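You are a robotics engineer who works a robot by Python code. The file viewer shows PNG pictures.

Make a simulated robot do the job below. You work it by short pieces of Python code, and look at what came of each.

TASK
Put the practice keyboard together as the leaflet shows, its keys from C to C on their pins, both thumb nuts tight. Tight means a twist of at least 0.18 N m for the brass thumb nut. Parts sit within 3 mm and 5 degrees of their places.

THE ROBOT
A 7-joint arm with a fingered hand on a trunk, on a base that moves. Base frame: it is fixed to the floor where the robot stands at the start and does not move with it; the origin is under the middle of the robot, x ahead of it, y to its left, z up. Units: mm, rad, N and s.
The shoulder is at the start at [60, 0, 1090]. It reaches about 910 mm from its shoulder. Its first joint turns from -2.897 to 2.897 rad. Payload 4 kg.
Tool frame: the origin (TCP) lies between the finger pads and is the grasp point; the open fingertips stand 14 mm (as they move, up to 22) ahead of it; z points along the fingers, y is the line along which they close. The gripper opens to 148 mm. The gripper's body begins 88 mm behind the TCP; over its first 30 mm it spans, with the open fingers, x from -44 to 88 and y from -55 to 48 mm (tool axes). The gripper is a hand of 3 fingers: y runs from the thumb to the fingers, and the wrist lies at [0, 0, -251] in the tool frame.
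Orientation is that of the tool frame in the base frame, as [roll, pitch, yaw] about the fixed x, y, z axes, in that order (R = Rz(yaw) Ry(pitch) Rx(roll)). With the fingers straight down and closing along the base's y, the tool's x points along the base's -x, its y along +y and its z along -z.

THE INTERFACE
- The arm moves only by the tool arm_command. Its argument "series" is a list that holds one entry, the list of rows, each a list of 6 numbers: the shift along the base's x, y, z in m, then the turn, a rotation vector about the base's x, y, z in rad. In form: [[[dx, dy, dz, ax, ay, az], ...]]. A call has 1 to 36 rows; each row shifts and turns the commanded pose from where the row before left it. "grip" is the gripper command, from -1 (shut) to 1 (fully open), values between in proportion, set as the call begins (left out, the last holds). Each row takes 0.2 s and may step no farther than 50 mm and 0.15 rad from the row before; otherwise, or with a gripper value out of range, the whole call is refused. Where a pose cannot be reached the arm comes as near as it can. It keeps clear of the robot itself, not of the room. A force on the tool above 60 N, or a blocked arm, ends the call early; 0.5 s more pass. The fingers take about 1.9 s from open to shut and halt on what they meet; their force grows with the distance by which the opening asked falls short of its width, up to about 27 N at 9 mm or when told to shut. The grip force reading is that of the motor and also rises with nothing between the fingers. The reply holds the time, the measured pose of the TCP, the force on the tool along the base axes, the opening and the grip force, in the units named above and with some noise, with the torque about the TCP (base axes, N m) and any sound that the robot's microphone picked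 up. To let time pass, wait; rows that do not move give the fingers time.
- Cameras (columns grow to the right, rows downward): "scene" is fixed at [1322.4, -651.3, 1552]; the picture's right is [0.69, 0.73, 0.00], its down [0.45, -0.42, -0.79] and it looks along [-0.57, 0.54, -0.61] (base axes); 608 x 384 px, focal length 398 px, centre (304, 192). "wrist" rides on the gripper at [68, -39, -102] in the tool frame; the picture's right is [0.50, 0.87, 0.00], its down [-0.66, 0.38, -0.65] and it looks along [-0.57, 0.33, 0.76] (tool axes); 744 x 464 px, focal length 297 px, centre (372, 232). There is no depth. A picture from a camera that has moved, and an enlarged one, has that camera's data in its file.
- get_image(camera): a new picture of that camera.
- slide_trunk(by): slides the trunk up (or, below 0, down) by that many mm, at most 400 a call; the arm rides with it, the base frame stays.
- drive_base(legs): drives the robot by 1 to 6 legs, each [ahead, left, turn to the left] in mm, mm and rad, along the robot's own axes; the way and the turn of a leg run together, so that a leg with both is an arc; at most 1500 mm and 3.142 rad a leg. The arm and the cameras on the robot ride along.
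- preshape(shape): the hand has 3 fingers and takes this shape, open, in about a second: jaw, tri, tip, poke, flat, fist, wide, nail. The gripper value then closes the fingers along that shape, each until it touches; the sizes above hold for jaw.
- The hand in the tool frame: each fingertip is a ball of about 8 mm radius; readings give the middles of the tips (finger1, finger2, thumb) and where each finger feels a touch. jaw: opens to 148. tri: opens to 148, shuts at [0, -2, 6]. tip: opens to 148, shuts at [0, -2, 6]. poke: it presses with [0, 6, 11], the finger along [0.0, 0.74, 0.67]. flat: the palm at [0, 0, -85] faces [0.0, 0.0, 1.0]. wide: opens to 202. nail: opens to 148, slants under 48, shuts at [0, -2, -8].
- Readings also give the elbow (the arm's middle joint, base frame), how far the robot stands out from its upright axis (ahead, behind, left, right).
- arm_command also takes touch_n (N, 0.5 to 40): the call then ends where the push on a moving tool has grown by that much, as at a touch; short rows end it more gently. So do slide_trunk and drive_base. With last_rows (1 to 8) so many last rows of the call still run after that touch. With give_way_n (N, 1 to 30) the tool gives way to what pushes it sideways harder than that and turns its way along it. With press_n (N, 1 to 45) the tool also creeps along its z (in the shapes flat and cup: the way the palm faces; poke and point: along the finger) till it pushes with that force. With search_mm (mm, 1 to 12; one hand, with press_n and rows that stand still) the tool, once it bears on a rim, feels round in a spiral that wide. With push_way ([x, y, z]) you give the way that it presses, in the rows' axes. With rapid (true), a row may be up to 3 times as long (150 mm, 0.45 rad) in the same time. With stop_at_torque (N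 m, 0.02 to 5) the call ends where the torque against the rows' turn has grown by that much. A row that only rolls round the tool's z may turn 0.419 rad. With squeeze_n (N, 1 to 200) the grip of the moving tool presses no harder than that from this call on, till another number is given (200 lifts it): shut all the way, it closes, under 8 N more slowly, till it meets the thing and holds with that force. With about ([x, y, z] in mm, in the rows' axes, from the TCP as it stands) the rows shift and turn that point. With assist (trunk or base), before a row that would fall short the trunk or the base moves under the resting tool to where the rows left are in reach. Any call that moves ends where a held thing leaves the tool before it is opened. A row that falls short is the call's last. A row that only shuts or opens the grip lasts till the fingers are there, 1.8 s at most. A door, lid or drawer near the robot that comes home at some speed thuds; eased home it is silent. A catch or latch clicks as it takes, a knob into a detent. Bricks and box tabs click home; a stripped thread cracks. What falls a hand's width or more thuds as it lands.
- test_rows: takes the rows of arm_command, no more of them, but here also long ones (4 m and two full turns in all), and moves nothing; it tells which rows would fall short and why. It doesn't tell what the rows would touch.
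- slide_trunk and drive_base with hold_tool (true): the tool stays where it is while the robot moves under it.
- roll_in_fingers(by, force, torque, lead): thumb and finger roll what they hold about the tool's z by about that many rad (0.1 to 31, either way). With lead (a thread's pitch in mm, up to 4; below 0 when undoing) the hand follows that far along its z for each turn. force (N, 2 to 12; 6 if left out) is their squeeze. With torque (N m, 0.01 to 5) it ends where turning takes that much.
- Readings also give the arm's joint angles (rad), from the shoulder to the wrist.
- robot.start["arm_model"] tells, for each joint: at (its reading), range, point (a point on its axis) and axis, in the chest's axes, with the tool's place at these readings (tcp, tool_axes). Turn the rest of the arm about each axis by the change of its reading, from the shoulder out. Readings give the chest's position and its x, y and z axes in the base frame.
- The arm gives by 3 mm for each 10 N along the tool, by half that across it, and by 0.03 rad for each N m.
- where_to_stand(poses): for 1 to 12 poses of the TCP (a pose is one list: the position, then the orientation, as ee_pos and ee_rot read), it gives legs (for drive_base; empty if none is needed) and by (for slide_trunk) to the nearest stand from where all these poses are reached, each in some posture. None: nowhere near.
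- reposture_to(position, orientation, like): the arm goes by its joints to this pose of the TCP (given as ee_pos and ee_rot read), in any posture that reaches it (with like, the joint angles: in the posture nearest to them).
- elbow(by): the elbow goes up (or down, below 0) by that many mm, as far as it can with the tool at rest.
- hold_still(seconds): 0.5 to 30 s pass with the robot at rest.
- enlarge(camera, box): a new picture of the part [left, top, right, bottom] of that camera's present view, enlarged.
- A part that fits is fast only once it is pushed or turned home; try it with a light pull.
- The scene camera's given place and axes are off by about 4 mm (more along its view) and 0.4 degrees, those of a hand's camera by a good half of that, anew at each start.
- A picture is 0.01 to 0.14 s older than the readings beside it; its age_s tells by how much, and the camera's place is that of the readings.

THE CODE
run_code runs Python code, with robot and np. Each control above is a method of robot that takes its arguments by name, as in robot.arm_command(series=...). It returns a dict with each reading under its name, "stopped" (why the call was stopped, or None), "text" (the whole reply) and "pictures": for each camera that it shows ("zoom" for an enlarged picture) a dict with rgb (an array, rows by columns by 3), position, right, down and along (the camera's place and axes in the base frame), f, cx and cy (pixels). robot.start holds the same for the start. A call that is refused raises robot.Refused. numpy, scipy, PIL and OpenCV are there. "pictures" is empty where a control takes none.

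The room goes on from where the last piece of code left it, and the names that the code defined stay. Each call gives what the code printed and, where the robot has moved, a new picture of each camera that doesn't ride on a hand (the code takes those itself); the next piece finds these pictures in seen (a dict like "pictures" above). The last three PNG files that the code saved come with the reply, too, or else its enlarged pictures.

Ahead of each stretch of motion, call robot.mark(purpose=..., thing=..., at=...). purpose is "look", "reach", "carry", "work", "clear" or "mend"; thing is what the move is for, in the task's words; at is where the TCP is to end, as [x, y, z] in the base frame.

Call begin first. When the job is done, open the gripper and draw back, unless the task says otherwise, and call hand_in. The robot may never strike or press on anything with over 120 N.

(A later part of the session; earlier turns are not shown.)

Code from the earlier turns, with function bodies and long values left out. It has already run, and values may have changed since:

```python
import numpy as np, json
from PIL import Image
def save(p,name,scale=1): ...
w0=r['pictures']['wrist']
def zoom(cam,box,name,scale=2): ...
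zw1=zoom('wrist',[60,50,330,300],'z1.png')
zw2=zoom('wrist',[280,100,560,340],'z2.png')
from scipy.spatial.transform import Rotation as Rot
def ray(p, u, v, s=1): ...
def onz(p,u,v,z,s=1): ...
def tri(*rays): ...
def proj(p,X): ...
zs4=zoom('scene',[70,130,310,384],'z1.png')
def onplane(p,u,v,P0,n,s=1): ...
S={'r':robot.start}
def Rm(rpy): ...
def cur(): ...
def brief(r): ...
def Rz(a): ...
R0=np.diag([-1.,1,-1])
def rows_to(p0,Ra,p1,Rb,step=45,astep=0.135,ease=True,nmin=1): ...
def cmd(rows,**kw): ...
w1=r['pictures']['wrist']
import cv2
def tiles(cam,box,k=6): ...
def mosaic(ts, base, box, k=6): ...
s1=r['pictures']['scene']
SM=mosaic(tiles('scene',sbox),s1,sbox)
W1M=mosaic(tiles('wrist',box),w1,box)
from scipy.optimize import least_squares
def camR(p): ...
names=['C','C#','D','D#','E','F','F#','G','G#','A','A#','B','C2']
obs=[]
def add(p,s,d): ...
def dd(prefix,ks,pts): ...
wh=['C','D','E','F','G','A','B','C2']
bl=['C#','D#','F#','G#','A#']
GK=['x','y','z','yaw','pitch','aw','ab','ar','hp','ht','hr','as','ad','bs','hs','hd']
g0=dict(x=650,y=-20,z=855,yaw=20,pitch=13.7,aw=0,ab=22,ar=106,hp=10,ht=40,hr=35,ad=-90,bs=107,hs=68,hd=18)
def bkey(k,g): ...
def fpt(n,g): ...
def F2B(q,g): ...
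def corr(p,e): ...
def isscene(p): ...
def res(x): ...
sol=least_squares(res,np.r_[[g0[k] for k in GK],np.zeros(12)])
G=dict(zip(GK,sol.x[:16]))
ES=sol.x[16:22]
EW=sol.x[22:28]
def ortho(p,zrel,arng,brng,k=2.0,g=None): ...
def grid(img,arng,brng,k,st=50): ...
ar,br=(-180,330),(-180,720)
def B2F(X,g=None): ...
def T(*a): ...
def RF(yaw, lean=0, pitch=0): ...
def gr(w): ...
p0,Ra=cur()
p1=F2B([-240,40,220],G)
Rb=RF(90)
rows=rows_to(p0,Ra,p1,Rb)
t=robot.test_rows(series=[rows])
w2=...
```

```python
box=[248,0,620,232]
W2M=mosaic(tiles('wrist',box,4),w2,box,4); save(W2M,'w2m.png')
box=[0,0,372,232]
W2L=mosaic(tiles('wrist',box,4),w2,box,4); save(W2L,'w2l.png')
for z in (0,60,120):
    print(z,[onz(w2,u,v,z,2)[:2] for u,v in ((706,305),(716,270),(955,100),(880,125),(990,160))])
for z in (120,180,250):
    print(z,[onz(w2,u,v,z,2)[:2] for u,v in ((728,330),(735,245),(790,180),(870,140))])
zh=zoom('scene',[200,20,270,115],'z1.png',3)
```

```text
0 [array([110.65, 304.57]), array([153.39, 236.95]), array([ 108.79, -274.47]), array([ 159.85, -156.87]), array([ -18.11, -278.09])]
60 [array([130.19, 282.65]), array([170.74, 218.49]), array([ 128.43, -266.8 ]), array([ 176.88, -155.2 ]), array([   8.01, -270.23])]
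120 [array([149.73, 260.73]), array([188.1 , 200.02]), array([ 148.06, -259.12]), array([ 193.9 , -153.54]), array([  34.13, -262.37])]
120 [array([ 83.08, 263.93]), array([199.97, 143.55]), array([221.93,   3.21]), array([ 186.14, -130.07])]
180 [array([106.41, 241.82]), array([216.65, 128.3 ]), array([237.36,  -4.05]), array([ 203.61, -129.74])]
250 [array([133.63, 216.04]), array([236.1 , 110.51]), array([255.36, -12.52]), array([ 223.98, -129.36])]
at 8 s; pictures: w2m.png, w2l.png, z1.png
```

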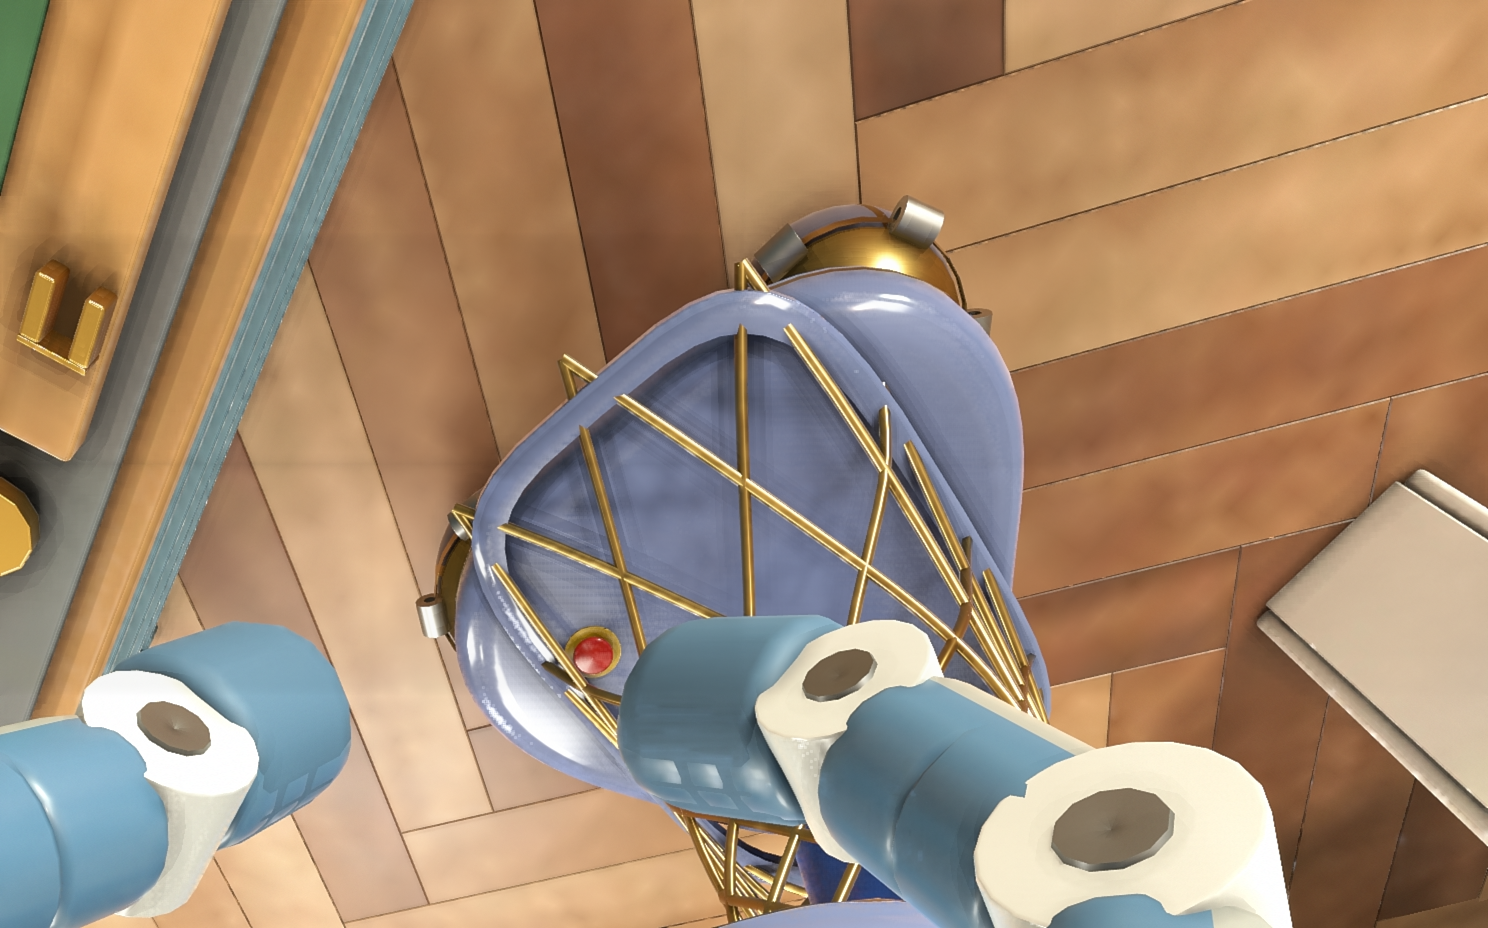

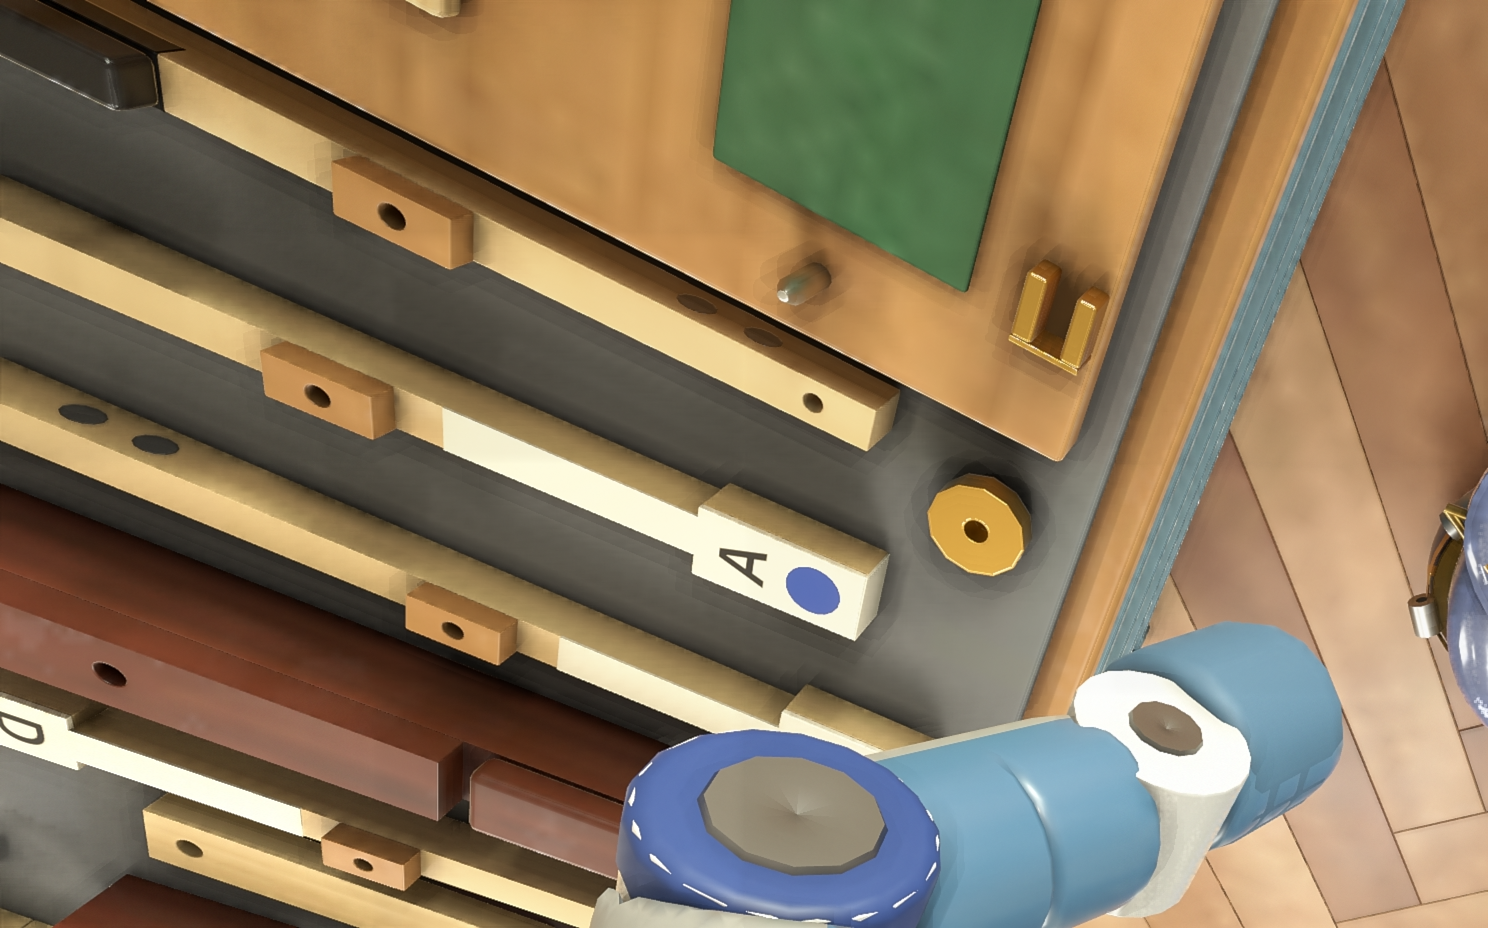

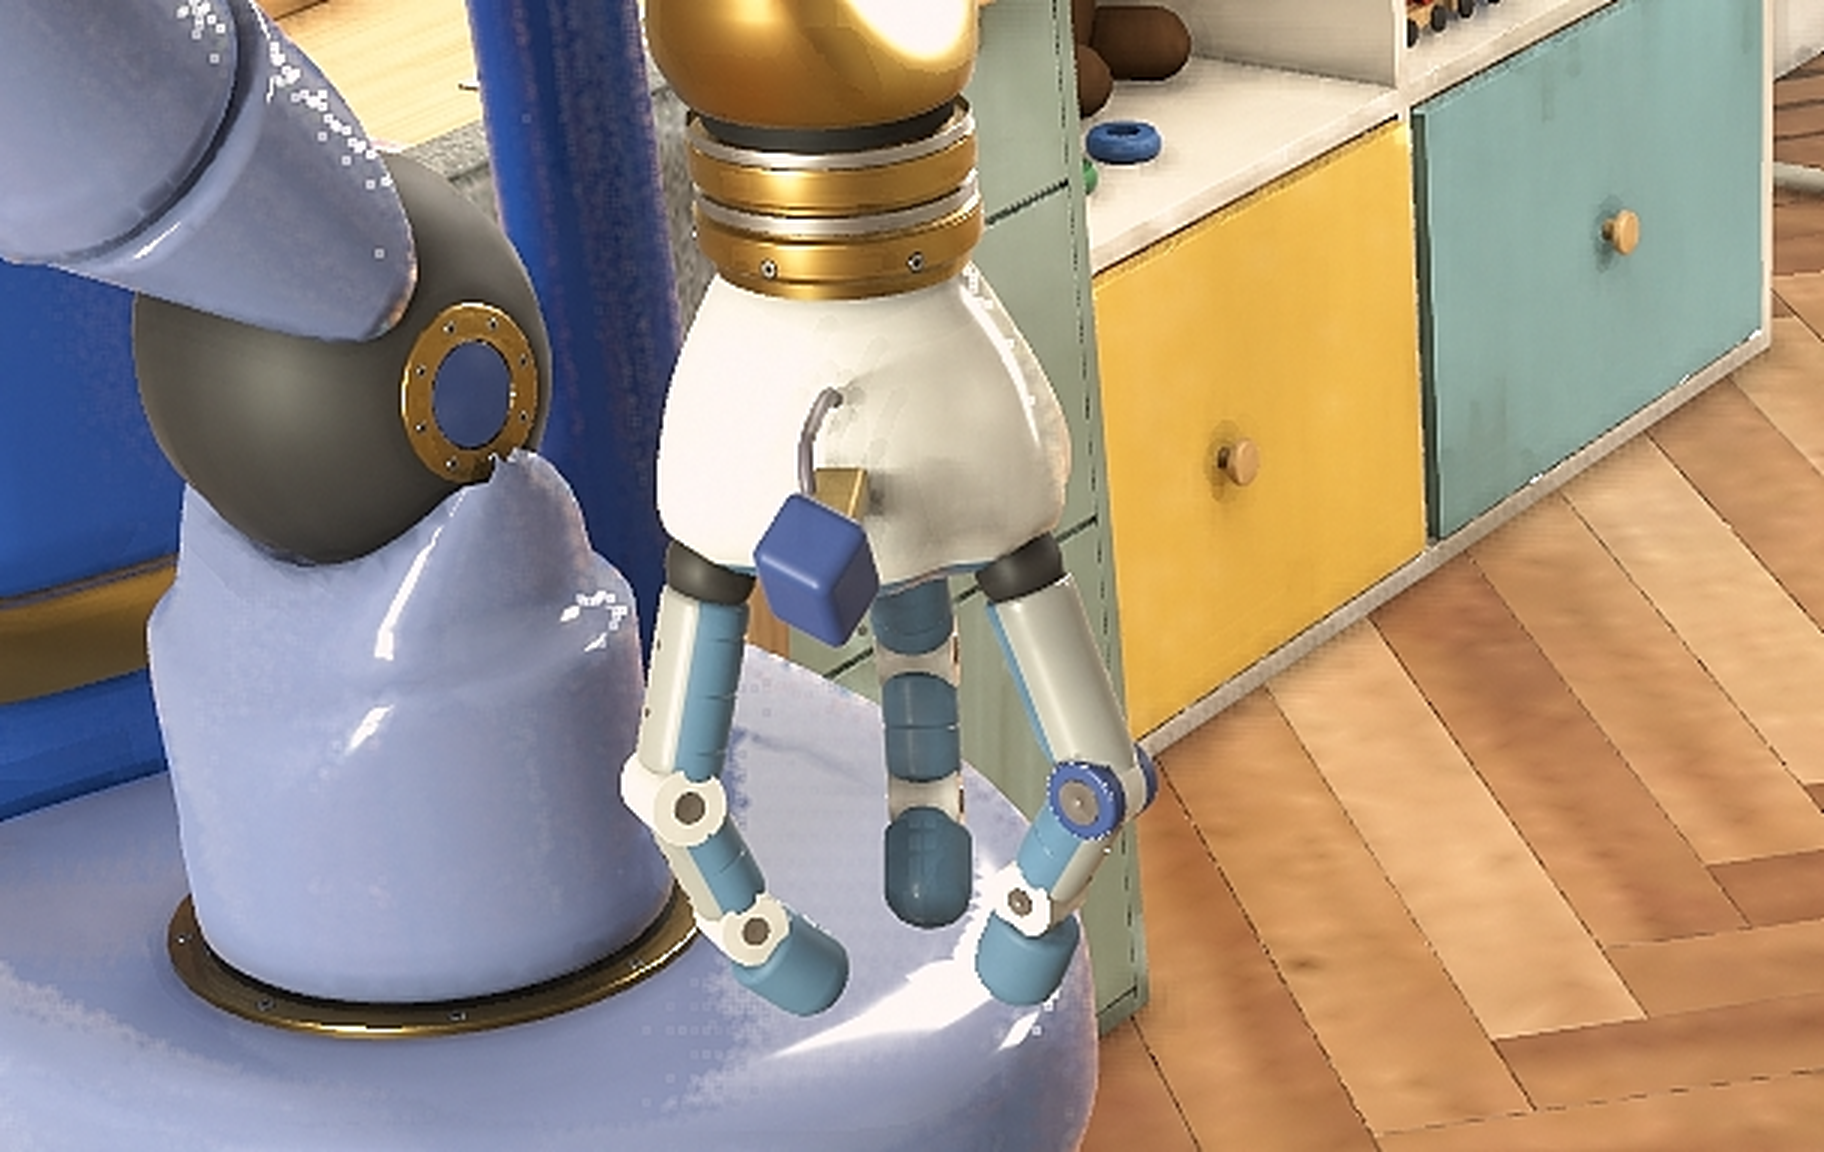

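```python
q=corr(W2M,EW); print(q['position'])
for z in (100,150,200,250,300,350,400):
    print(z,[onz(q,u,v,z)[:2] for u,v in ((455,509),(566,355),(744,259))],[onz(q,u,v,z)[:2] for u,v in ((499,527),(584,427),(617,397),(742,326))], onz(q,744,483,z)[:2])
# cabinet front
for z in (0,400,815):
    print(z,[B2F(onz(q,u,v,z))[:2] for u,v in ((412,0),(160,625))])
zb=zoom('scene',[140,170,210,240],'z1.png',2)
for z in (150,200,250,300,350,400): print(z,[onz(q,u,v,z)[:2] for u,v in ((830,330),(900,440),(1000,590),(1045,690))], proj(s1,[onz(q,u,v,z) for u,v in ((900,440),(1000,590),(1045,690))]).ravel())
```

```text
[ 493.37 -126.9  1175.33]
100 [array([190.52, 179.75]), array([228.53,  20.4 ]), array([ 192.57, -133.45])] [array([151.41, 159.93]), array([171.81,  44.87]), array([173.31,   7.79]), array([ 151.38, -105.21])] [ 38.96 -35.43]
150 [array([204.6 , 165.49]), array([240.85,  13.55]), array([ 206.56, -133.15])] [array([167.31, 146.59]), array([186.76,  36.88]), array([188.19,   1.52]), array([ 167.28, -106.22])] [ 60.09 -39.68]
200 [array([218.68, 151.23]), array([253.16,   6.7 ]), array([ 220.54, -132.84])] [array([183.21, 133.25]), array([201.71,  28.9 ]), array([203.07,  -4.74]), array([ 183.18, -107.23])] [ 81.22 -43.94]
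250 [array([232.77, 136.97]), array([265.48,  -0.15]), array([ 234.53, -132.54])] [array([199.11, 119.92]), array([216.66,  20.91]), array([217.95, -11.  ]), array([ 199.09, -108.24])] [102.35 -48.19]
300 [array([246.85, 122.72]), array([277.79,  -7.  ]), array([ 248.52, -132.23])] [array([215.01, 106.58]), array([231.61,  12.92]), array([232.83, -17.26]), array([ 214.99, -109.25])] [123.48 -52.44]
350 [array([260.93, 108.46]), array([290.1 , -13.85]), array([ 262.5 , -131.93])] [array([230.91,  93.24]), array([246.56,   4.93]), array([247.72, -23.53]), array([ 230.89, -110.25])] [144.61 -56.7 ]
400 [array([275.01,  94.2 ]), array([302.42, -20.7 ]), array([ 276.49, -131.62])] [array([246.81,  79.91]), array([261.52,  -3.05]), array([262.6 , -29.79]), array([ 246.79, -111.26])] [165.73 -60.95]
0 [array([-173.48,   56.29]), array([-180.53,  662.75])]
400 [array([-181.67,   25.76]), array([-186.32,  425.83])]
815 [array([-190.16,   -5.91]), array([-192.32,  180.02])]
150 [array([ 119.45, -157.97]), array([   5.79, -159.58]), array([-175.64, -165.28]), array([-301.84, -153.59])] [188.38 257.99 168.43 238.86 158.52 225.25]
200 [array([ 137.68, -156.46]), array([  29.57, -157.99]), array([-143.02, -163.41]), array([-263.07, -152.29])] [189.44 253.16 169.93 234.75 160.2  221.61]
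250 [array([ 155.91, -154.94]), array([  53.34, -156.39]), array([-110.39, -161.54]), array([-224.29, -150.99])] [190.54 248.09 171.51 230.42 161.97 217.78]
300 [array([ 174.15, -153.43]), array([  77.12, -154.8 ]), array([ -77.77, -159.67]), array([-185.51, -149.69])] [191.7  242.77 173.17 225.86 163.84 213.74]
350 [array([ 192.38, -151.91]), array([ 100.9, -153.2]), array([ -45.15, -157.8 ]), array([-146.73, -148.38])] [192.92 237.18 174.91 221.06 165.81 209.48]
400 [array([ 210.62, -150.4 ]), array([ 124.67, -151.61]), array([ -12.52, -155.93]), array([-107.95, -147.08])] [194.2  231.3  176.76 215.99 167.9  204.96]
at 8 s; pictures: z1.png
```

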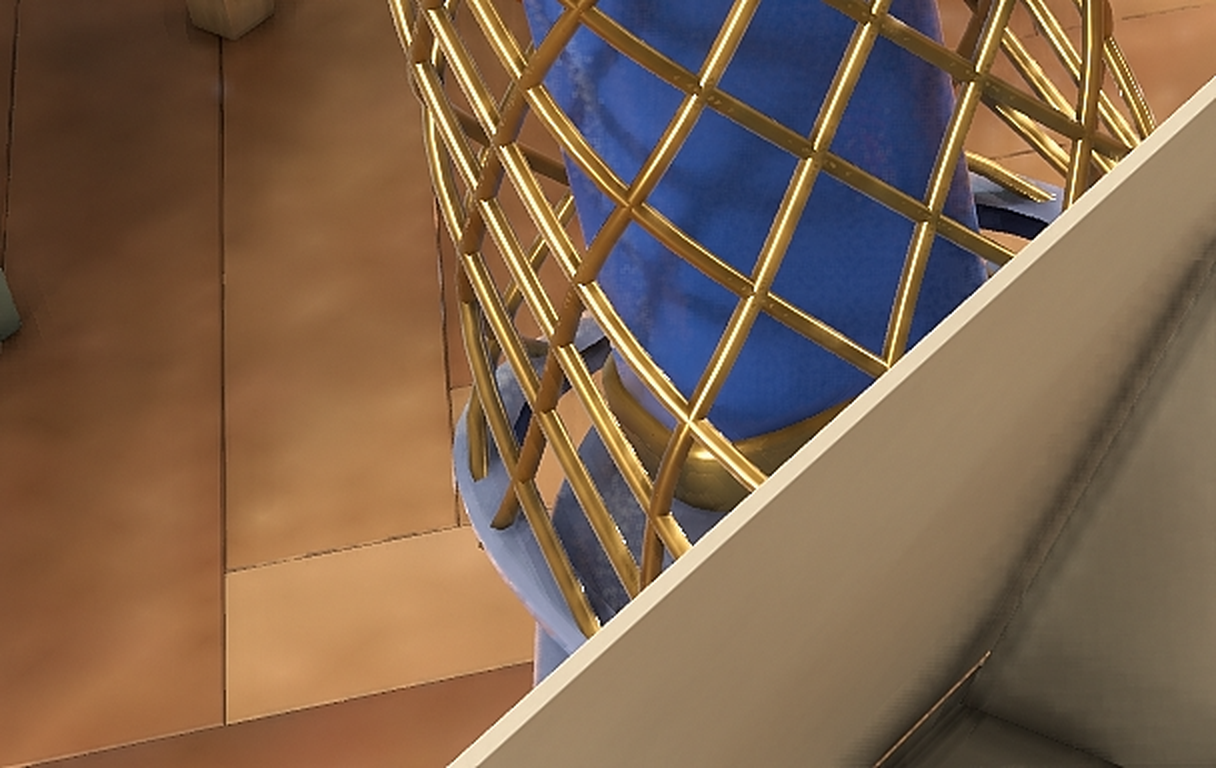

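```python
import time
def leg_to(a,b,hd=0):
    x,y,h=S['r']['robot x, y, heading']; Pt=F2B([a,b,0],G)[:2]
    th=np.radians(G['yaw']+hd)-h
    d=(Rz(-np.degrees(h+th/2))@np.r_[Pt-[x,y],0])[:2]/np.sinc(th/2/np.pi)
    return [float(d[0]),float(d[1]),float(th)]
leg=leg_to(-479,130); print(leg)
robot.mark(purpose='reach',thing='low C key',at=list(F2B([-45,57,220],G)))
r=robot.drive_base(legs=[leg]); S['r']=r; print(r['text'])
print(B2F(r['ee_pos']),B2F(r['chest position']))
w3=robot.get_image(camera='wrist')['pictures']['wrist']; save(w3,'w3.png',2)
Rt=Rm(r['ee_rot']); print(Rt.T@(w3['position']-np.array(r['ee_pos'])), (Rt.T@camR(w3)).T.ravel()*100)
```

```text
[159.4915207484474, -99.15763172245828, 0.3434530220902536]
t: 9.4
ee_pos: [602.9, 2.2, 1071.1]
ee_rot: [3.14, 0.0, -0.888]
wrist_force: [-0.5, 0.2, 0.2]
moment: [0.0, 0.0, 0.02]
width: 36.5
gripper_force: 0.1
shape: jaw
fingertips: [[22.0, 13.0, 6.0], [-22.7, 13.0, 6.4], [0.5, -25.9, 5.8]]
joint angles: [1.384, 0.684, 1.676, 1.895, -0.693, 1.388, -3.005]
elbow: [366.9, -216.3, 1355.4]
trunk travel left (down, up): [-525.0, 65.0]
robot x, y, heading: [171.2, -78.2, 0.344]
stands out: [517.0, 320.0, 335.0, 321.0]
chest position: [171.7, -73.2, 1089.9]
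chest axes: [[0.9413, 0.3377, 0.0], [-0.3377, 0.9413, -0.0003], [-0.0001, 0.0002, 1.0]]
[-50.68  50.83 221.77] [-481.86  126.33  240.57]
[  67.67  -39.93 -103.36] [ 50.02  86.59  -0.1  -65.52  37.78 -65.41 -56.6   32.78  75.64]
at 9 s; pictures: scene, w3.png
```

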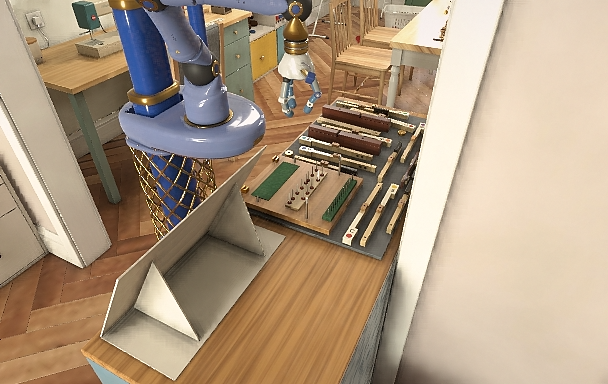

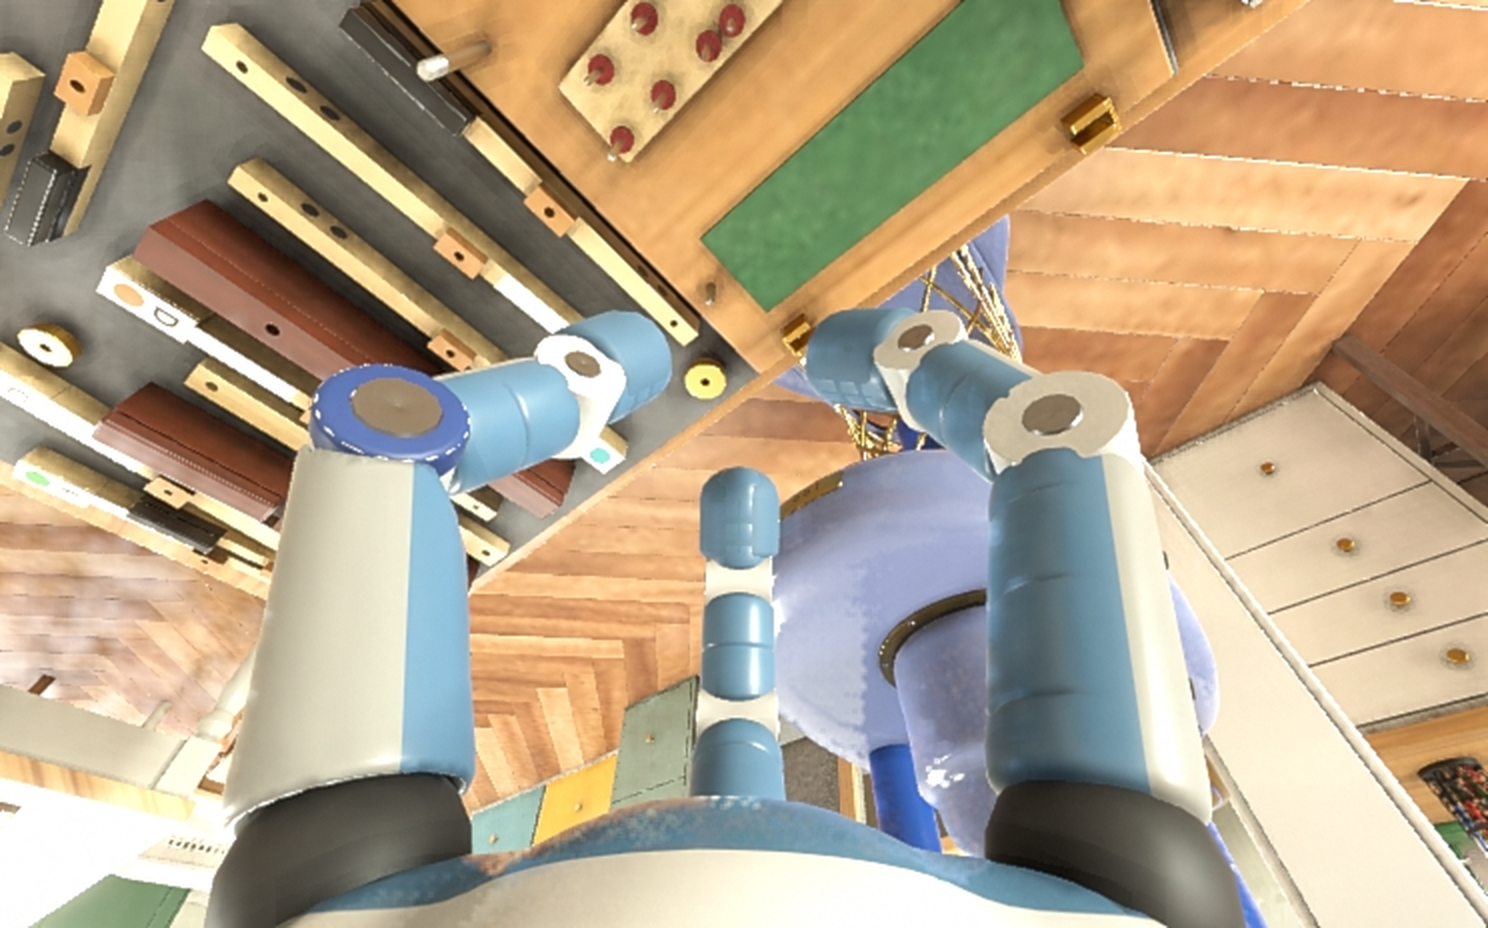

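```python
PICS={}
def snap(name,k=4,box=(0,0,744,464)):
    b=robot.get_image(camera='wrist')['pictures']['wrist']
    m=mosaic(tiles('wrist',list(box),k),b,list(box),k); m['base']=b; m['r']=S['r']; m['k']=k; m['box']=box
    PICS[name]=m; return m
t0=time.time(); W3=snap('w3',4,(0,0,744,300)); print(time.time()-t0)
p0,Ra=cur()
p1=F2B([40,10,140],G); Rb=RF(-10)
rows=rows_to(p0,Ra,p1,Rb)
t=robot.test_rows(series=[rows]); print(t['text'],len(rows))
if 'every row' in t['text']:
    robot.mark(purpose='reach',thing='low C key',at=list(p1))
    r=cmd(rows); print(r['joint angles'],r['elbow'],p1)
    W4=snap('w4',4); save(W4,'w4.png',0.6)
    Rt=Rm(r['ee_rot']); print(Rt.T@(W4['position']-np.array(r['ee_pos'])), (Rt.T@camR(W4)).T.ravel()*100)
```

```text
18.913177013397217
every row is in reach
fingertips at the last pose, as now bent (base frame): [[678.0, 4.0, 983.0], [723.0, 12.0, 983.0], [707.0, -30.0, 983.0]] 17
t 13.2 pos [702.1, -4.9, 989.0] rot [3.136, 0.0, -2.973] F [0.9, -0.2, 0.4] M [-0.02, 0.0, -0.02] w 36.5 gf 0.0 stop None
[0.883, 0.623, 0.906, 1.66, -0.527, 1.124, -1.23] [427.0, -141.0, 1348.5] [702.06  -5.42 989.33]
[  68.1   -38.96 -103.02] [ 49.85  86.68   0.16 -65.57  37.84 -65.34 -56.7   32.47  75.7 ]
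at 13 s; pictures: scene, w4.png
```

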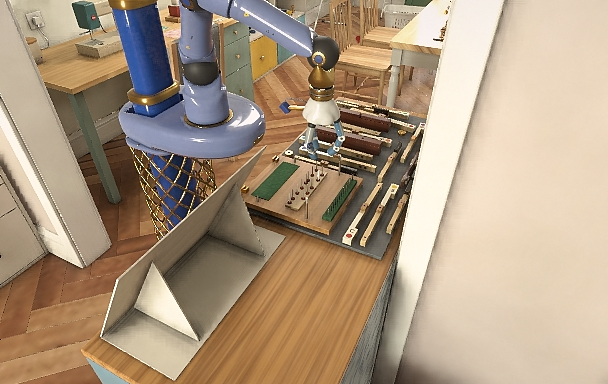

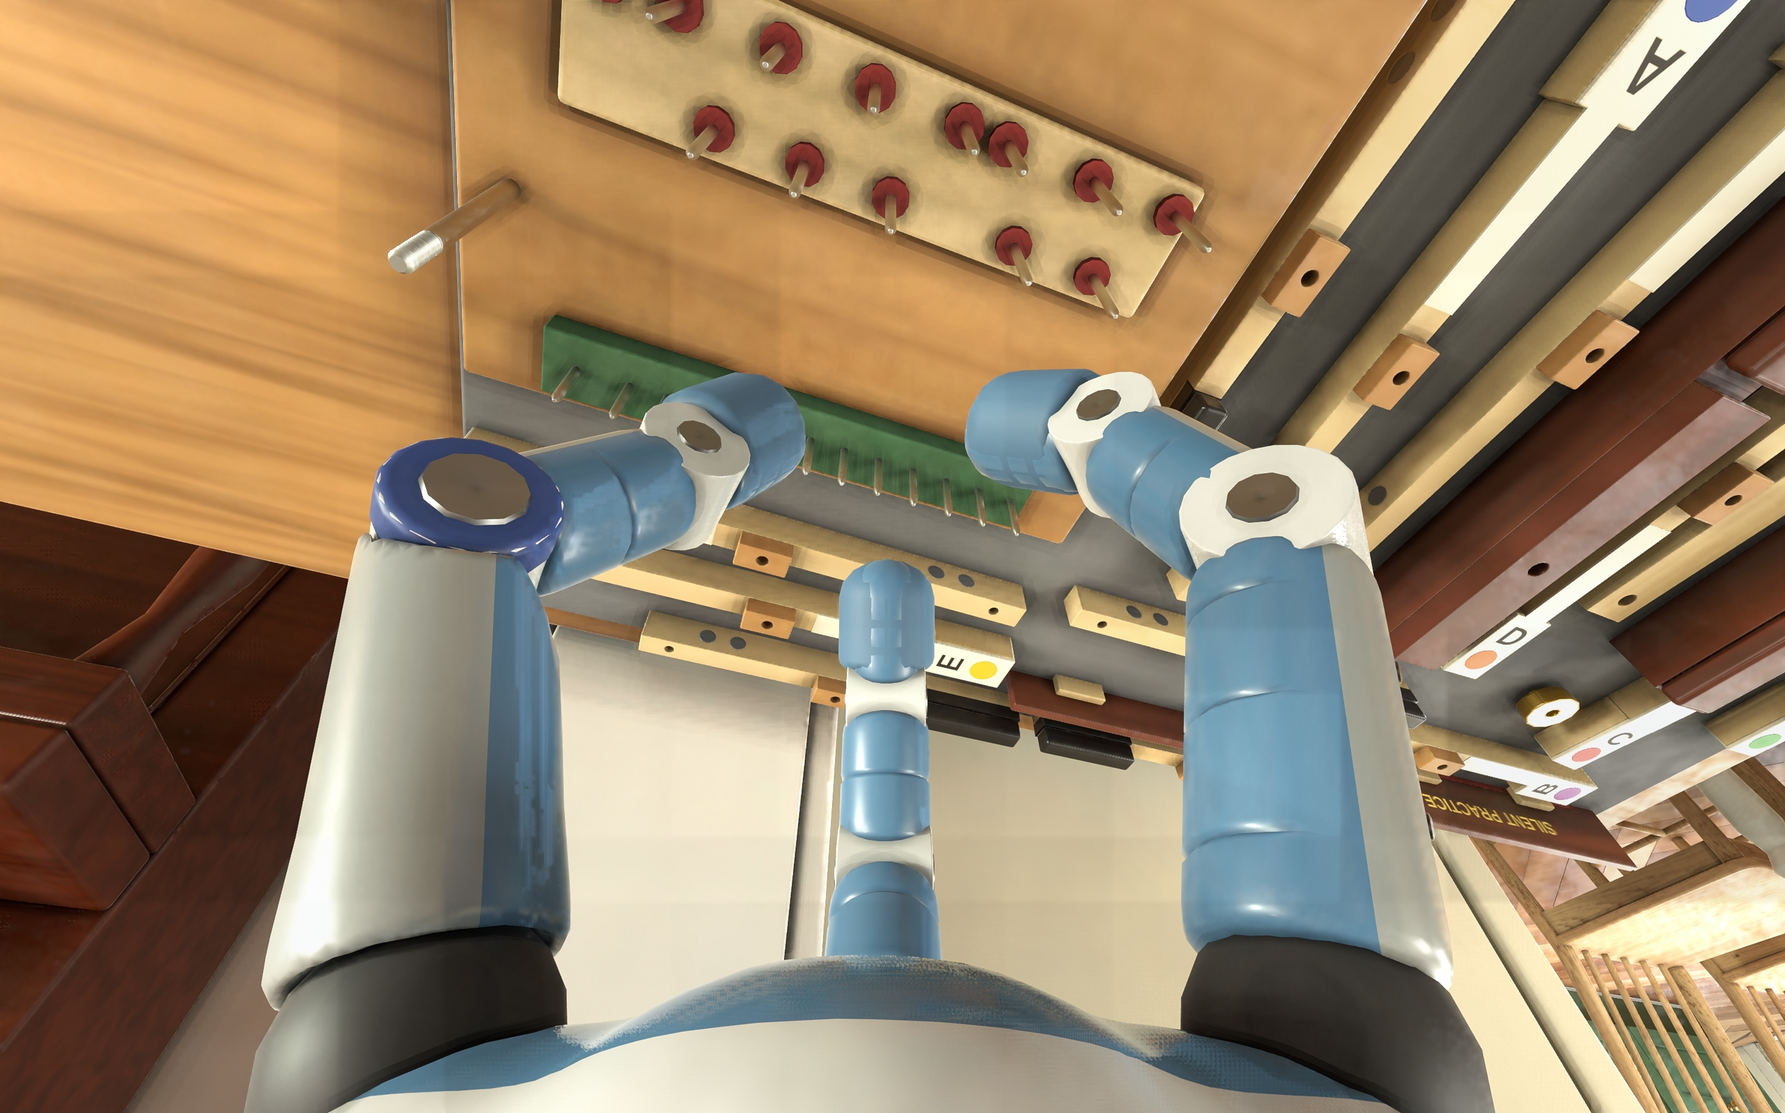

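```python
# mount as given (mean), so the tool pose can be read off the camera data
def mount_samples():
    L=[(w0,robot.start)]+[(m,m['r']) for m in PICS.values()]
    P=[Rm(r['ee_rot']).T@(p['position']-np.array(r['ee_pos'])) for p,r in L]
    Q=Rot.from_matrix([Rm(r['ee_rot']).T@camR(p) for p,r in L]).mean().as_matrix()
    return np.mean(P,0),Q,np.std(P,0)
p0,Ra=cur()
p1=F2B([194,81,55],G); Rb=RF(-90)
rows=rows_to(p0,Ra,p1,Rb)
t=robot.test_rows(series=[rows]); print(t['text'],len(rows))
if 'every row' in t['text']:
    robot.mark(purpose='reach',thing='low C key',at=list(p1))
    r=cmd(rows); print(r['joint angles'],r['elbow'],p1)
    W5=snap('w5',4); save(W5,'w5.png',0.6)
    Rt=Rm(r['ee_rot']); print(Rt.T@(W5['position']-np.array(r['ee_pos'])), (Rt.T@camR(W5)).T.ravel()*100)
```

```text
every row is in reach
fingertips at the last pose, as now bent (base frame): [[828.0, 139.0, 899.0], [843.0, 97.0, 899.0], [799.0, 105.0, 899.0]] 12
t 16.1 pos [822.5, 112.4, 904.8] rot [-3.138, -0.001, 1.919] F [0.3, -0.1, 0.5] M [0.01, -0.02, 0.0] w 36.5 gf 0.1 stop None
[0.274, 1.054, 0.475, 0.927, -0.431, 1.246, 0.119] [534.9, -13.7, 1230.4] [822.8  113.66 904.33]
[  68.88  -37.75 -103.1 ] [ 49.92  86.64   0.1  -65.45  37.78 -65.49 -56.78  32.64  75.58]
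at 16 s; pictures: scene, w5.png
```

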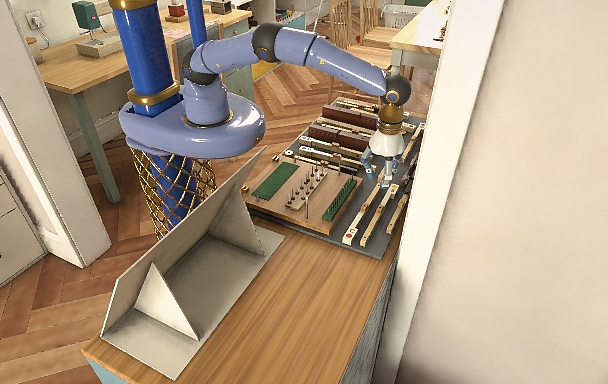

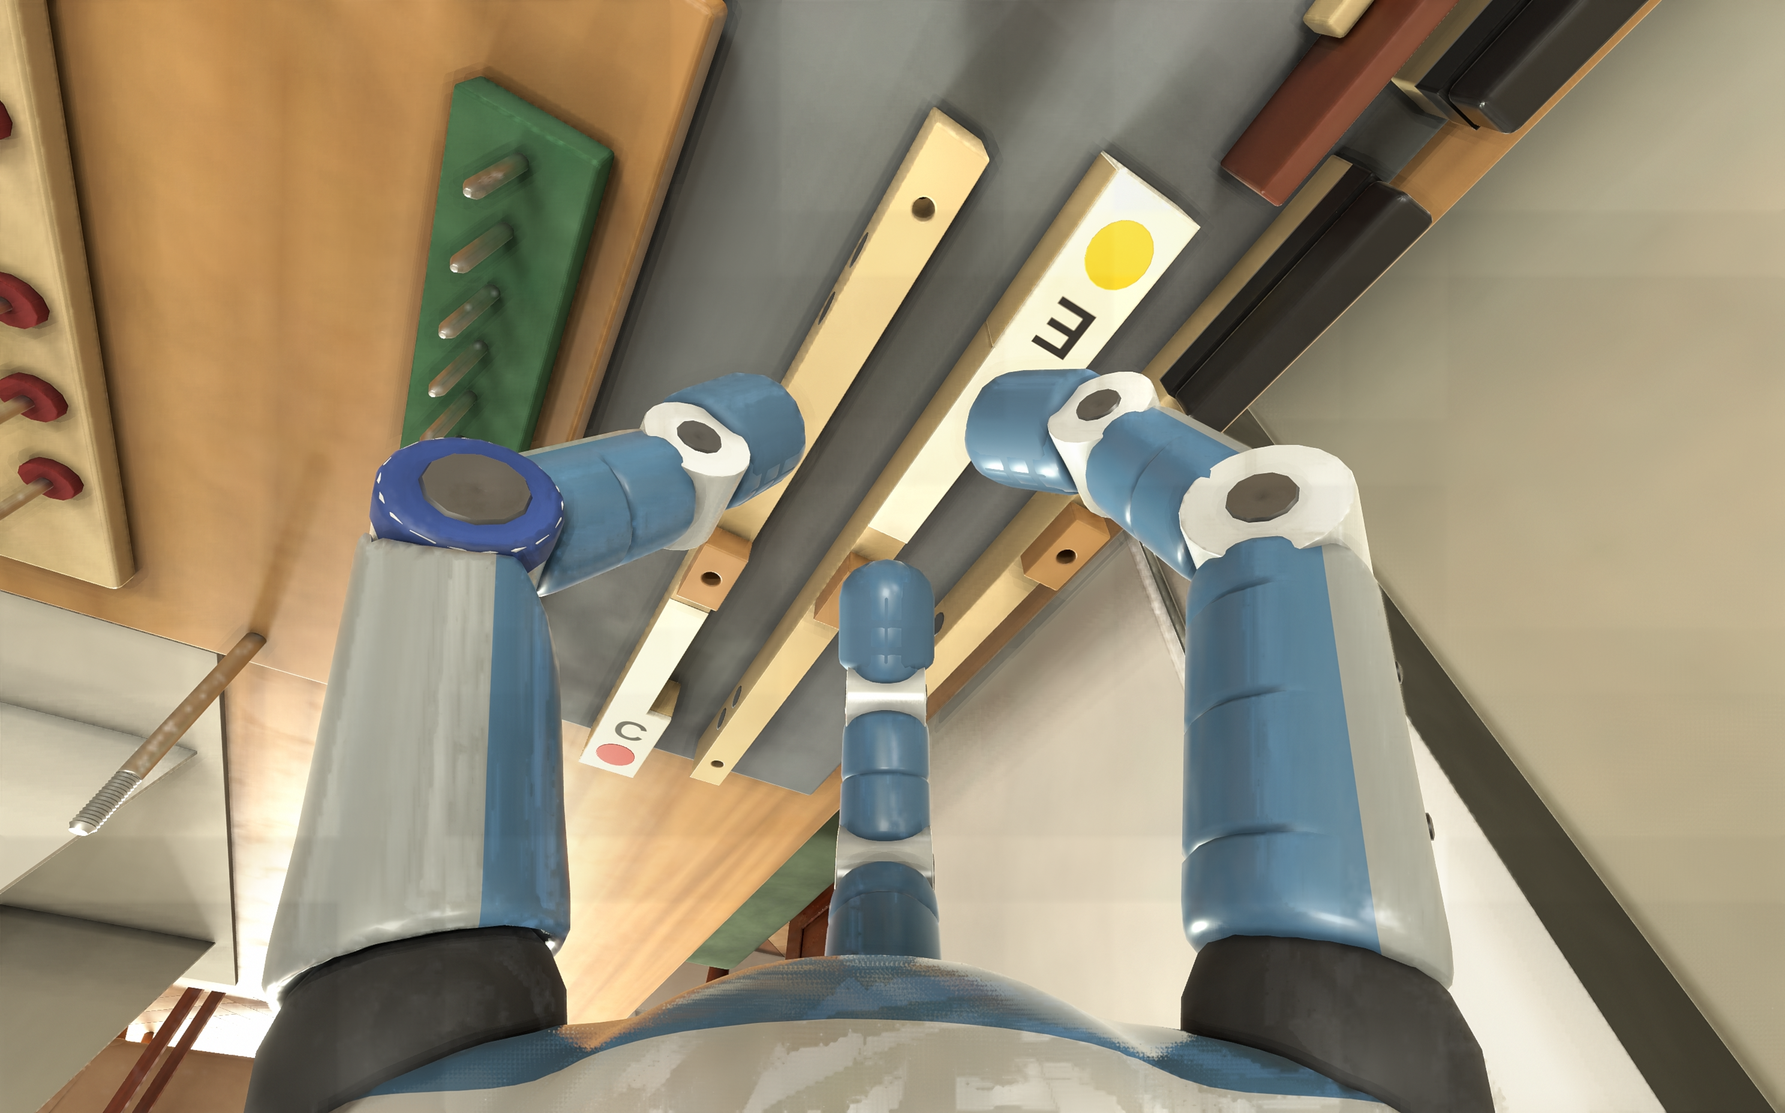

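```python
from scipy import ndimage as ndi
def circ_edge(p,X,r,n=np.array([0,0,1.]),pol=None,search=1.0,N=48):
    """fit the centre pixel of a circle (3D centre X, radius r, normal n) by its edge; returns uv, radius, rms"""
    img=p.get('_f')
    if img is None: img=p['_f']=cv2.GaussianBlur(np.asarray(p['rgb']).astype(np.float32),(0,0),0.8)
    e1=np.cross(n,[1,0,0.]);e1/=np.linalg.norm(e1);e2=np.cross(n,e1); X=np.array(X,float)
    th=np.linspace(0,2*np.pi,N,endpoint=False); D=np.outer(np.cos(th),e1)+np.outer(np.sin(th),e2)
    for it in range(4):
        s=search*(1 if it<2 else .6)
        rr=np.linspace(max(r-s,0.2),r+s,41)
        uv=proj(p,(X+D[:,None,:]*rr[None,:,None]).reshape(-1,3)).reshape(N,41,2)-.5
        pr=cv2.remap(img,uv[...,0].astype(np.float32),uv[...,1].astype(np.float32),cv2.INTER_LINEAR)
        g=np.gradient(pr,axis=1); g=np.linalg.norm(g,axis=2) if pol is None else g.mean(2)*pol
        g=ndi.gaussian_filter1d(g,1.5,axis=1)
        j=g.argmax(1); w=g.max(1); ri=rr[j]; w=np.clip(w/np.median(w),0.01,1)
        A=np.c_[np.cos(th),np.sin(th),np.ones(N)]; ww=w.copy()
        for _ in range(8):
            c=np.linalg.lstsq(A*ww[:,None],ri*ww,rcond=None)[0]; e=ri-A@c; ww=w/(1+(e/0.15)**2)
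        X=X+c[0]*e1+c[1]*e2; r=c[2]
    return proj(p,X)[0],r,np.median(np.abs(e)),X
add(W4,.6,dd('tip_',['A','G','F','E','D','C','A#','G#','F#','D#','C#'],[(766,65),(874,109),(975,151),(1024,171),(1119,212),(1207,248),(690,155),(793,193),(891,231),(1029,282),(1115,315)]))
add(W4,.6,dd('pun_',['A','G','F','E','D','C','A#','G#','F#','D#','C#'],[(779,48),(875,88),(965,126),(1008,144),(1094,181),(1175,215),(713,130),(804,164),(890,198),(1014,246),(1093,276)]))
add(W4,.6,dd('rear_',['C2','B','C','C#','D','D#','E','F','F#'],[(555,399),(613,415),(1016,532),(982,523),(948,513),(914,503),(879,492),(843,482),(806,471)]))
add(W4,.6,{'studT_R':(401,262),'studB_R':(513,188)})
add(W5,.6,{'rear_C':(468,192),'rear_C#':(456,266),'rear_D':(444,331),'rear_D#':(434,392),'studT_R':(80,829),'studB_R':(256,640)})
add(W3,.5,{'tip_C':(612,156),'studT_L':(428,70),'dowT_L':(708,302),'pun_C':(622,139),'pun_D':(663,94),'pun_E':(708,46),'pun_C#':(600,69),'pun_D#':(644,19)})
add(W2L,1,{'dowT_L':(783,295)})
fo=[]
def addf(p,s,d):
    for k,(u,v) in d.items(): fo.append([p,k,u/s,v/s])
addf(W4,.6,{'K4 btn':(1309,277),'A btn':(1401,377),'G btn':(1595,355),'ch1 hole':(1538,569),'D dot':(1481,659),'D btn':(1732,500),'rail 2':(1627,600),'nut 2':(1552,712),'C btn':(762,560),'E btn':(767,624),'K2 btn':(835,699),'C hole':(993,610),'K1 hole':(1102,624),'K2 hole':(668,649),'E dot':(983,670),'B btn':(1442,767),'B dot':(1568,793),'C2 dot':(1586,754),'F dot':(1767,741)})
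addf(W5,.6,{'C hole':(923,208),'C btn':(711,578),'C dot':(615,754),'E dot':(1119,255),'E hole':(717,764),'K2 btn':(1066,556)})
addf(W3,.5,{'A hole':(241,67),'G hole':(262,198),'K4 btn':(549,212),'A btn':(464,256),'G btn':(451,352),'K4 hole':(675,323),'nut 1':(704,381),'nut 2':(45,347),'ch1 hole':(272,329),'D dot':(128,294),'rail 2':(211,387),'K1 btn':(77,86),'G dot':(599,455),'F dot':(37,479)})
addf(W2L,1,{'K4 btn':(391,216),'A btn':(317,396),'G btn':(452,630),'K4 hole':(813,402),'nut 1':(975,531),'A dot':(812,590),'ch1 hole':(109,673),'D btn':(363,864),'rail 2':(189,848)})
addf(W1M,1,{'C hole':(1253,864),'C dot':(286,1132),'E dot':(1275,941),'K2 btn':(943,1112)})
addf(zw2,2,{'A dot':(450,246),'A hole':(402,671),'A btn':(418,507),'G dot':(631,197),'G btn':(569,471),'G hole':(520,643),'D dot':(741,711),'nut 1':(350,123),'nut 2':(886,751),'C hole':(224,718),'E dot':(252,772),'K2 btn':(118,814),'ch1 hole':(646,641),'ch2 hole':(1156,426),'rail 1':(1081,237),'rail 2':(852,639),'K4 hole':(293,244),'K4 btn':(283,455),'D hole':(913,318),'D btn':(819,555),'C2 hole':(1248,475),'C2 btn':(1092,666),'C2 dot':(958,792),'F dot':(1150,758),'K1 hole':(335,719),'K1 btn':(509,753),'B btn':(787,821),'B dot':(982,835)})
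addf(SM,1.5,{'A dot':(613,569),'A hole':(1218,728),'A btn':(909,627),'G dot':(613,476),'G btn':(896,531),'G hole':(1188,632),'D dot':(1365,498),'nut 1':(476,608),'nut 2':(1493,423),'C hole':(1284,905),'C dot':(1018,1356),'E dot':(1424,916),'K2 btn':(1489,1055),'ch1 hole':(1138,478),'ch2 hole':(933,216),'rail 1':(767,304),'rail 2':(1260,433),'K4 hole':(566,651),'K4 btn':(797,694),'D hole':(805,364),'D btn':(1076,409),'C2 hole':(1063,221),'C2 btn':(1311,273),'C2 dot':(1575,370),'F dot':(1522,256),'K1 hole':(1310,807),'K1 btn':(1395,653),'B btn':(1600,468),'B dot':(1684,357),'C btn':(1158,1087),'E btn':(1298,1104),'E hole':(1162,1369),'K2 hole':(1396,1259)})
def cc(p): return corr(p,ES if isscene(p) else EW)
FP={}
for k in sorted({o[1] for o in fo}):
    FP[k]=tri(*[ray(cc(o[0]),o[2],o[3]) for o in fo if o[1]==k])[0]
def viewid(p): return tuple(np.round(p['position'],0))
def BA(perview=0.0,verbose=True):
    global G,ES,EW,FP,EV
    fk=list(FP); vids=sorted({viewid(o[0]) for o in obs+fo if not isscene(o[0])})
    groups={}
    for o in obs: groups.setdefault(id(o[0]),[o[0],[]])[1].append((0,o[1],o[2],o[3],o[4] if len(o)>4 else 1.2))
    for o in fo: groups.setdefault(id(o[0]),[o[0],[]])[1].append((1,o[1],o[2],o[3],o[4] if len(o)>4 else 1.2))
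    def res(x,det=False):
        g=dict(zip(GK,x[:16])); es=x[16:22]; ew=x[22:28]; P=dict(zip(fk,x[28:28+3*len(fk)].reshape(-1,3))); ev=x[28+3*len(fk):].reshape(-1,6); out=[]; D={}
        for p,L in groups.values():
            q=corr(p,es if isscene(p) else ew+(ev[vids.index(viewid(p))] if perview else 0))
            X=np.array([P[k] if t else F2B(fpt(k,g),g) for t,k,u,v,s in L]); e=(proj(q,X)-np.array([l[2:4] for l in L]))
            D[id(p)]=(p,L,e); out.append((e/np.array([l[4] for l in L])[:,None]).ravel())
        if det: return D
        return np.r_[np.concatenate(out),es[:3]/4,es[3:]/6,ew[:3]/2,ew[3:]/3.5,g['aw'],(ev/[.5,.5,.5,1.5,1.5,1.5]).ravel()/(perview or 1)]
    x0=np.r_[[G[k] for k in GK],ES,EW,np.array([FP[k] for k in fk]).ravel(),np.zeros(6*len(vids) if perview else 0)]
    sol=least_squares(res,x0,loss='soft_l1',f_scale=1.5,x_scale='jac',max_nfev=40); x=sol.x
    G=dict(zip(GK,map(float,x[:16]))); ES=x[16:22]; EW=x[22:28]; FP=dict(zip(fk,x[28:28+3*len(fk)].reshape(-1,3))); EV=dict(zip(vids,x[28+3*len(fk):].reshape(-1,6)))
    if verbose:
        print({k:round(v,2) for k,v in G.items()}); print('ES',ES,'EW',EW,'cost',sol.cost)
        for p,L,e in res(x,True).values(): print(np.round(p['position']),round(p['f']),len(L),'rms',round(float(np.sqrt((e**2).mean())),2),'mean',e.mean(0),EV.get(viewid(p)))
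    return sol
sol=BA(); sol=BA(1.0)
```

```text
{'x': 663.83, 'y': -29.99, 'z': 853.54, 'yaw': 19.88, 'pitch': 13.71, 'aw': -0.0, 'ab': 24.97, 'ar': 115.03, 'hp': 9.98, 'ht': 41.32, 'hr': 31.62, 'as': 64.8, 'ad': -85.02, 'bs': 107.85, 'hs': 66.92, 'hd': 20.35}
ES [ 2.41 -1.21  2.68 -5.73 -0.71  1.53] EW [ 1.61  3.31 -5.08  2.22 -1.79 -2.38] cost 314.6108315667956
[1322. -651. 1552.] 2389 80 rms 0.83 mean [-0.03  0.01] None
[ 339. -308. 1198.] 1784 31 rms 3.17 mean [-1.06 -0.51] None
[ 316.   58. 1218.] 552 15 rms 1.09 mean [-0.39 -0.4 ] None
[ 642.  -55. 1092.] 1189 52 rms 1.94 mean [0.14 0.65] None
[ 764.  164. 1008.] 1189 12 rms 1.39 mean [-0.18 -0.34] None
[ 677.  -25. 1174.] 1189 22 rms 2.47 mean [-0.54 -0.8 ] None
[ 493. -124. 1174.] 1189 10 rms 1.13 mean [ 0.64 -0.68] None
[ 316.   58. 1218.] 575 28 rms 0.54 mean [0.02 0.04] None
{'x': 663.78, 'y': -30.06, 'z': 850.86, 'yaw': 20.0, 'pitch': 13.77, 'aw': -0.0, 'ab': 25.07, 'ar': 115.44, 'hp': 9.84, 'ht': 41.11, 'hr': 31.79, 'as': 64.94, 'ad': -85.04, 'bs': 108.16, 'hs': 67.06, 'hd': 20.01}
ES [ 3.3   2.    2.36 -4.89 -1.43 -1.99] EW [ 1.59  0.69 -3.9  -1.21 -0.48 -3.3 ] cost 244.41846494808973
[1322. -651. 1552.] 2389 80 rms 0.77 mean [-0.02  0.02] None
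[ 339. -308. 1198.] 1784 31 rms 2.54 mean [0.06 0.01] [ 0.16 -0.48  0.   -0.46 -0.28 -1.96]
[ 316.   58. 1218.] 552 15 rms 1.03 mean [-0.35 -0.34] [-0.16 -0.2  -0.12  1.44 -0.07  0.6 ]
[ 642.  -55. 1092.] 1189 52 rms 1.63 mean [-0.07  0.01] [ 0.1   0.56 -0.73 -0.71 -0.76 -0.72]
[ 764.  164. 1008.] 1189 12 rms 1.29 mean [ 0.01 -0.34] [0.13 0.36 0.35 0.67 0.63 0.36]
[ 677.  -25. 1174.] 1189 22 rms 2.01 mean [-0.1  -0.03] [-0.79 -0.02  0.43 -0.51  0.19  1.47]
[ 493. -124. 1174.] 1189 10 rms 1.06 mean [ 0.04 -0.25] [ 0.49 -0.11 -0.2  -0.45  0.18 -0.53]
[ 316.   58. 1218.] 575 28 rms 0.38 mean [0.12 0.12] [-0.16 -0.2  -0.12  1.44 -0.07  0.6 ]
at 16 s; pictures: none, as the robot has not moved
```

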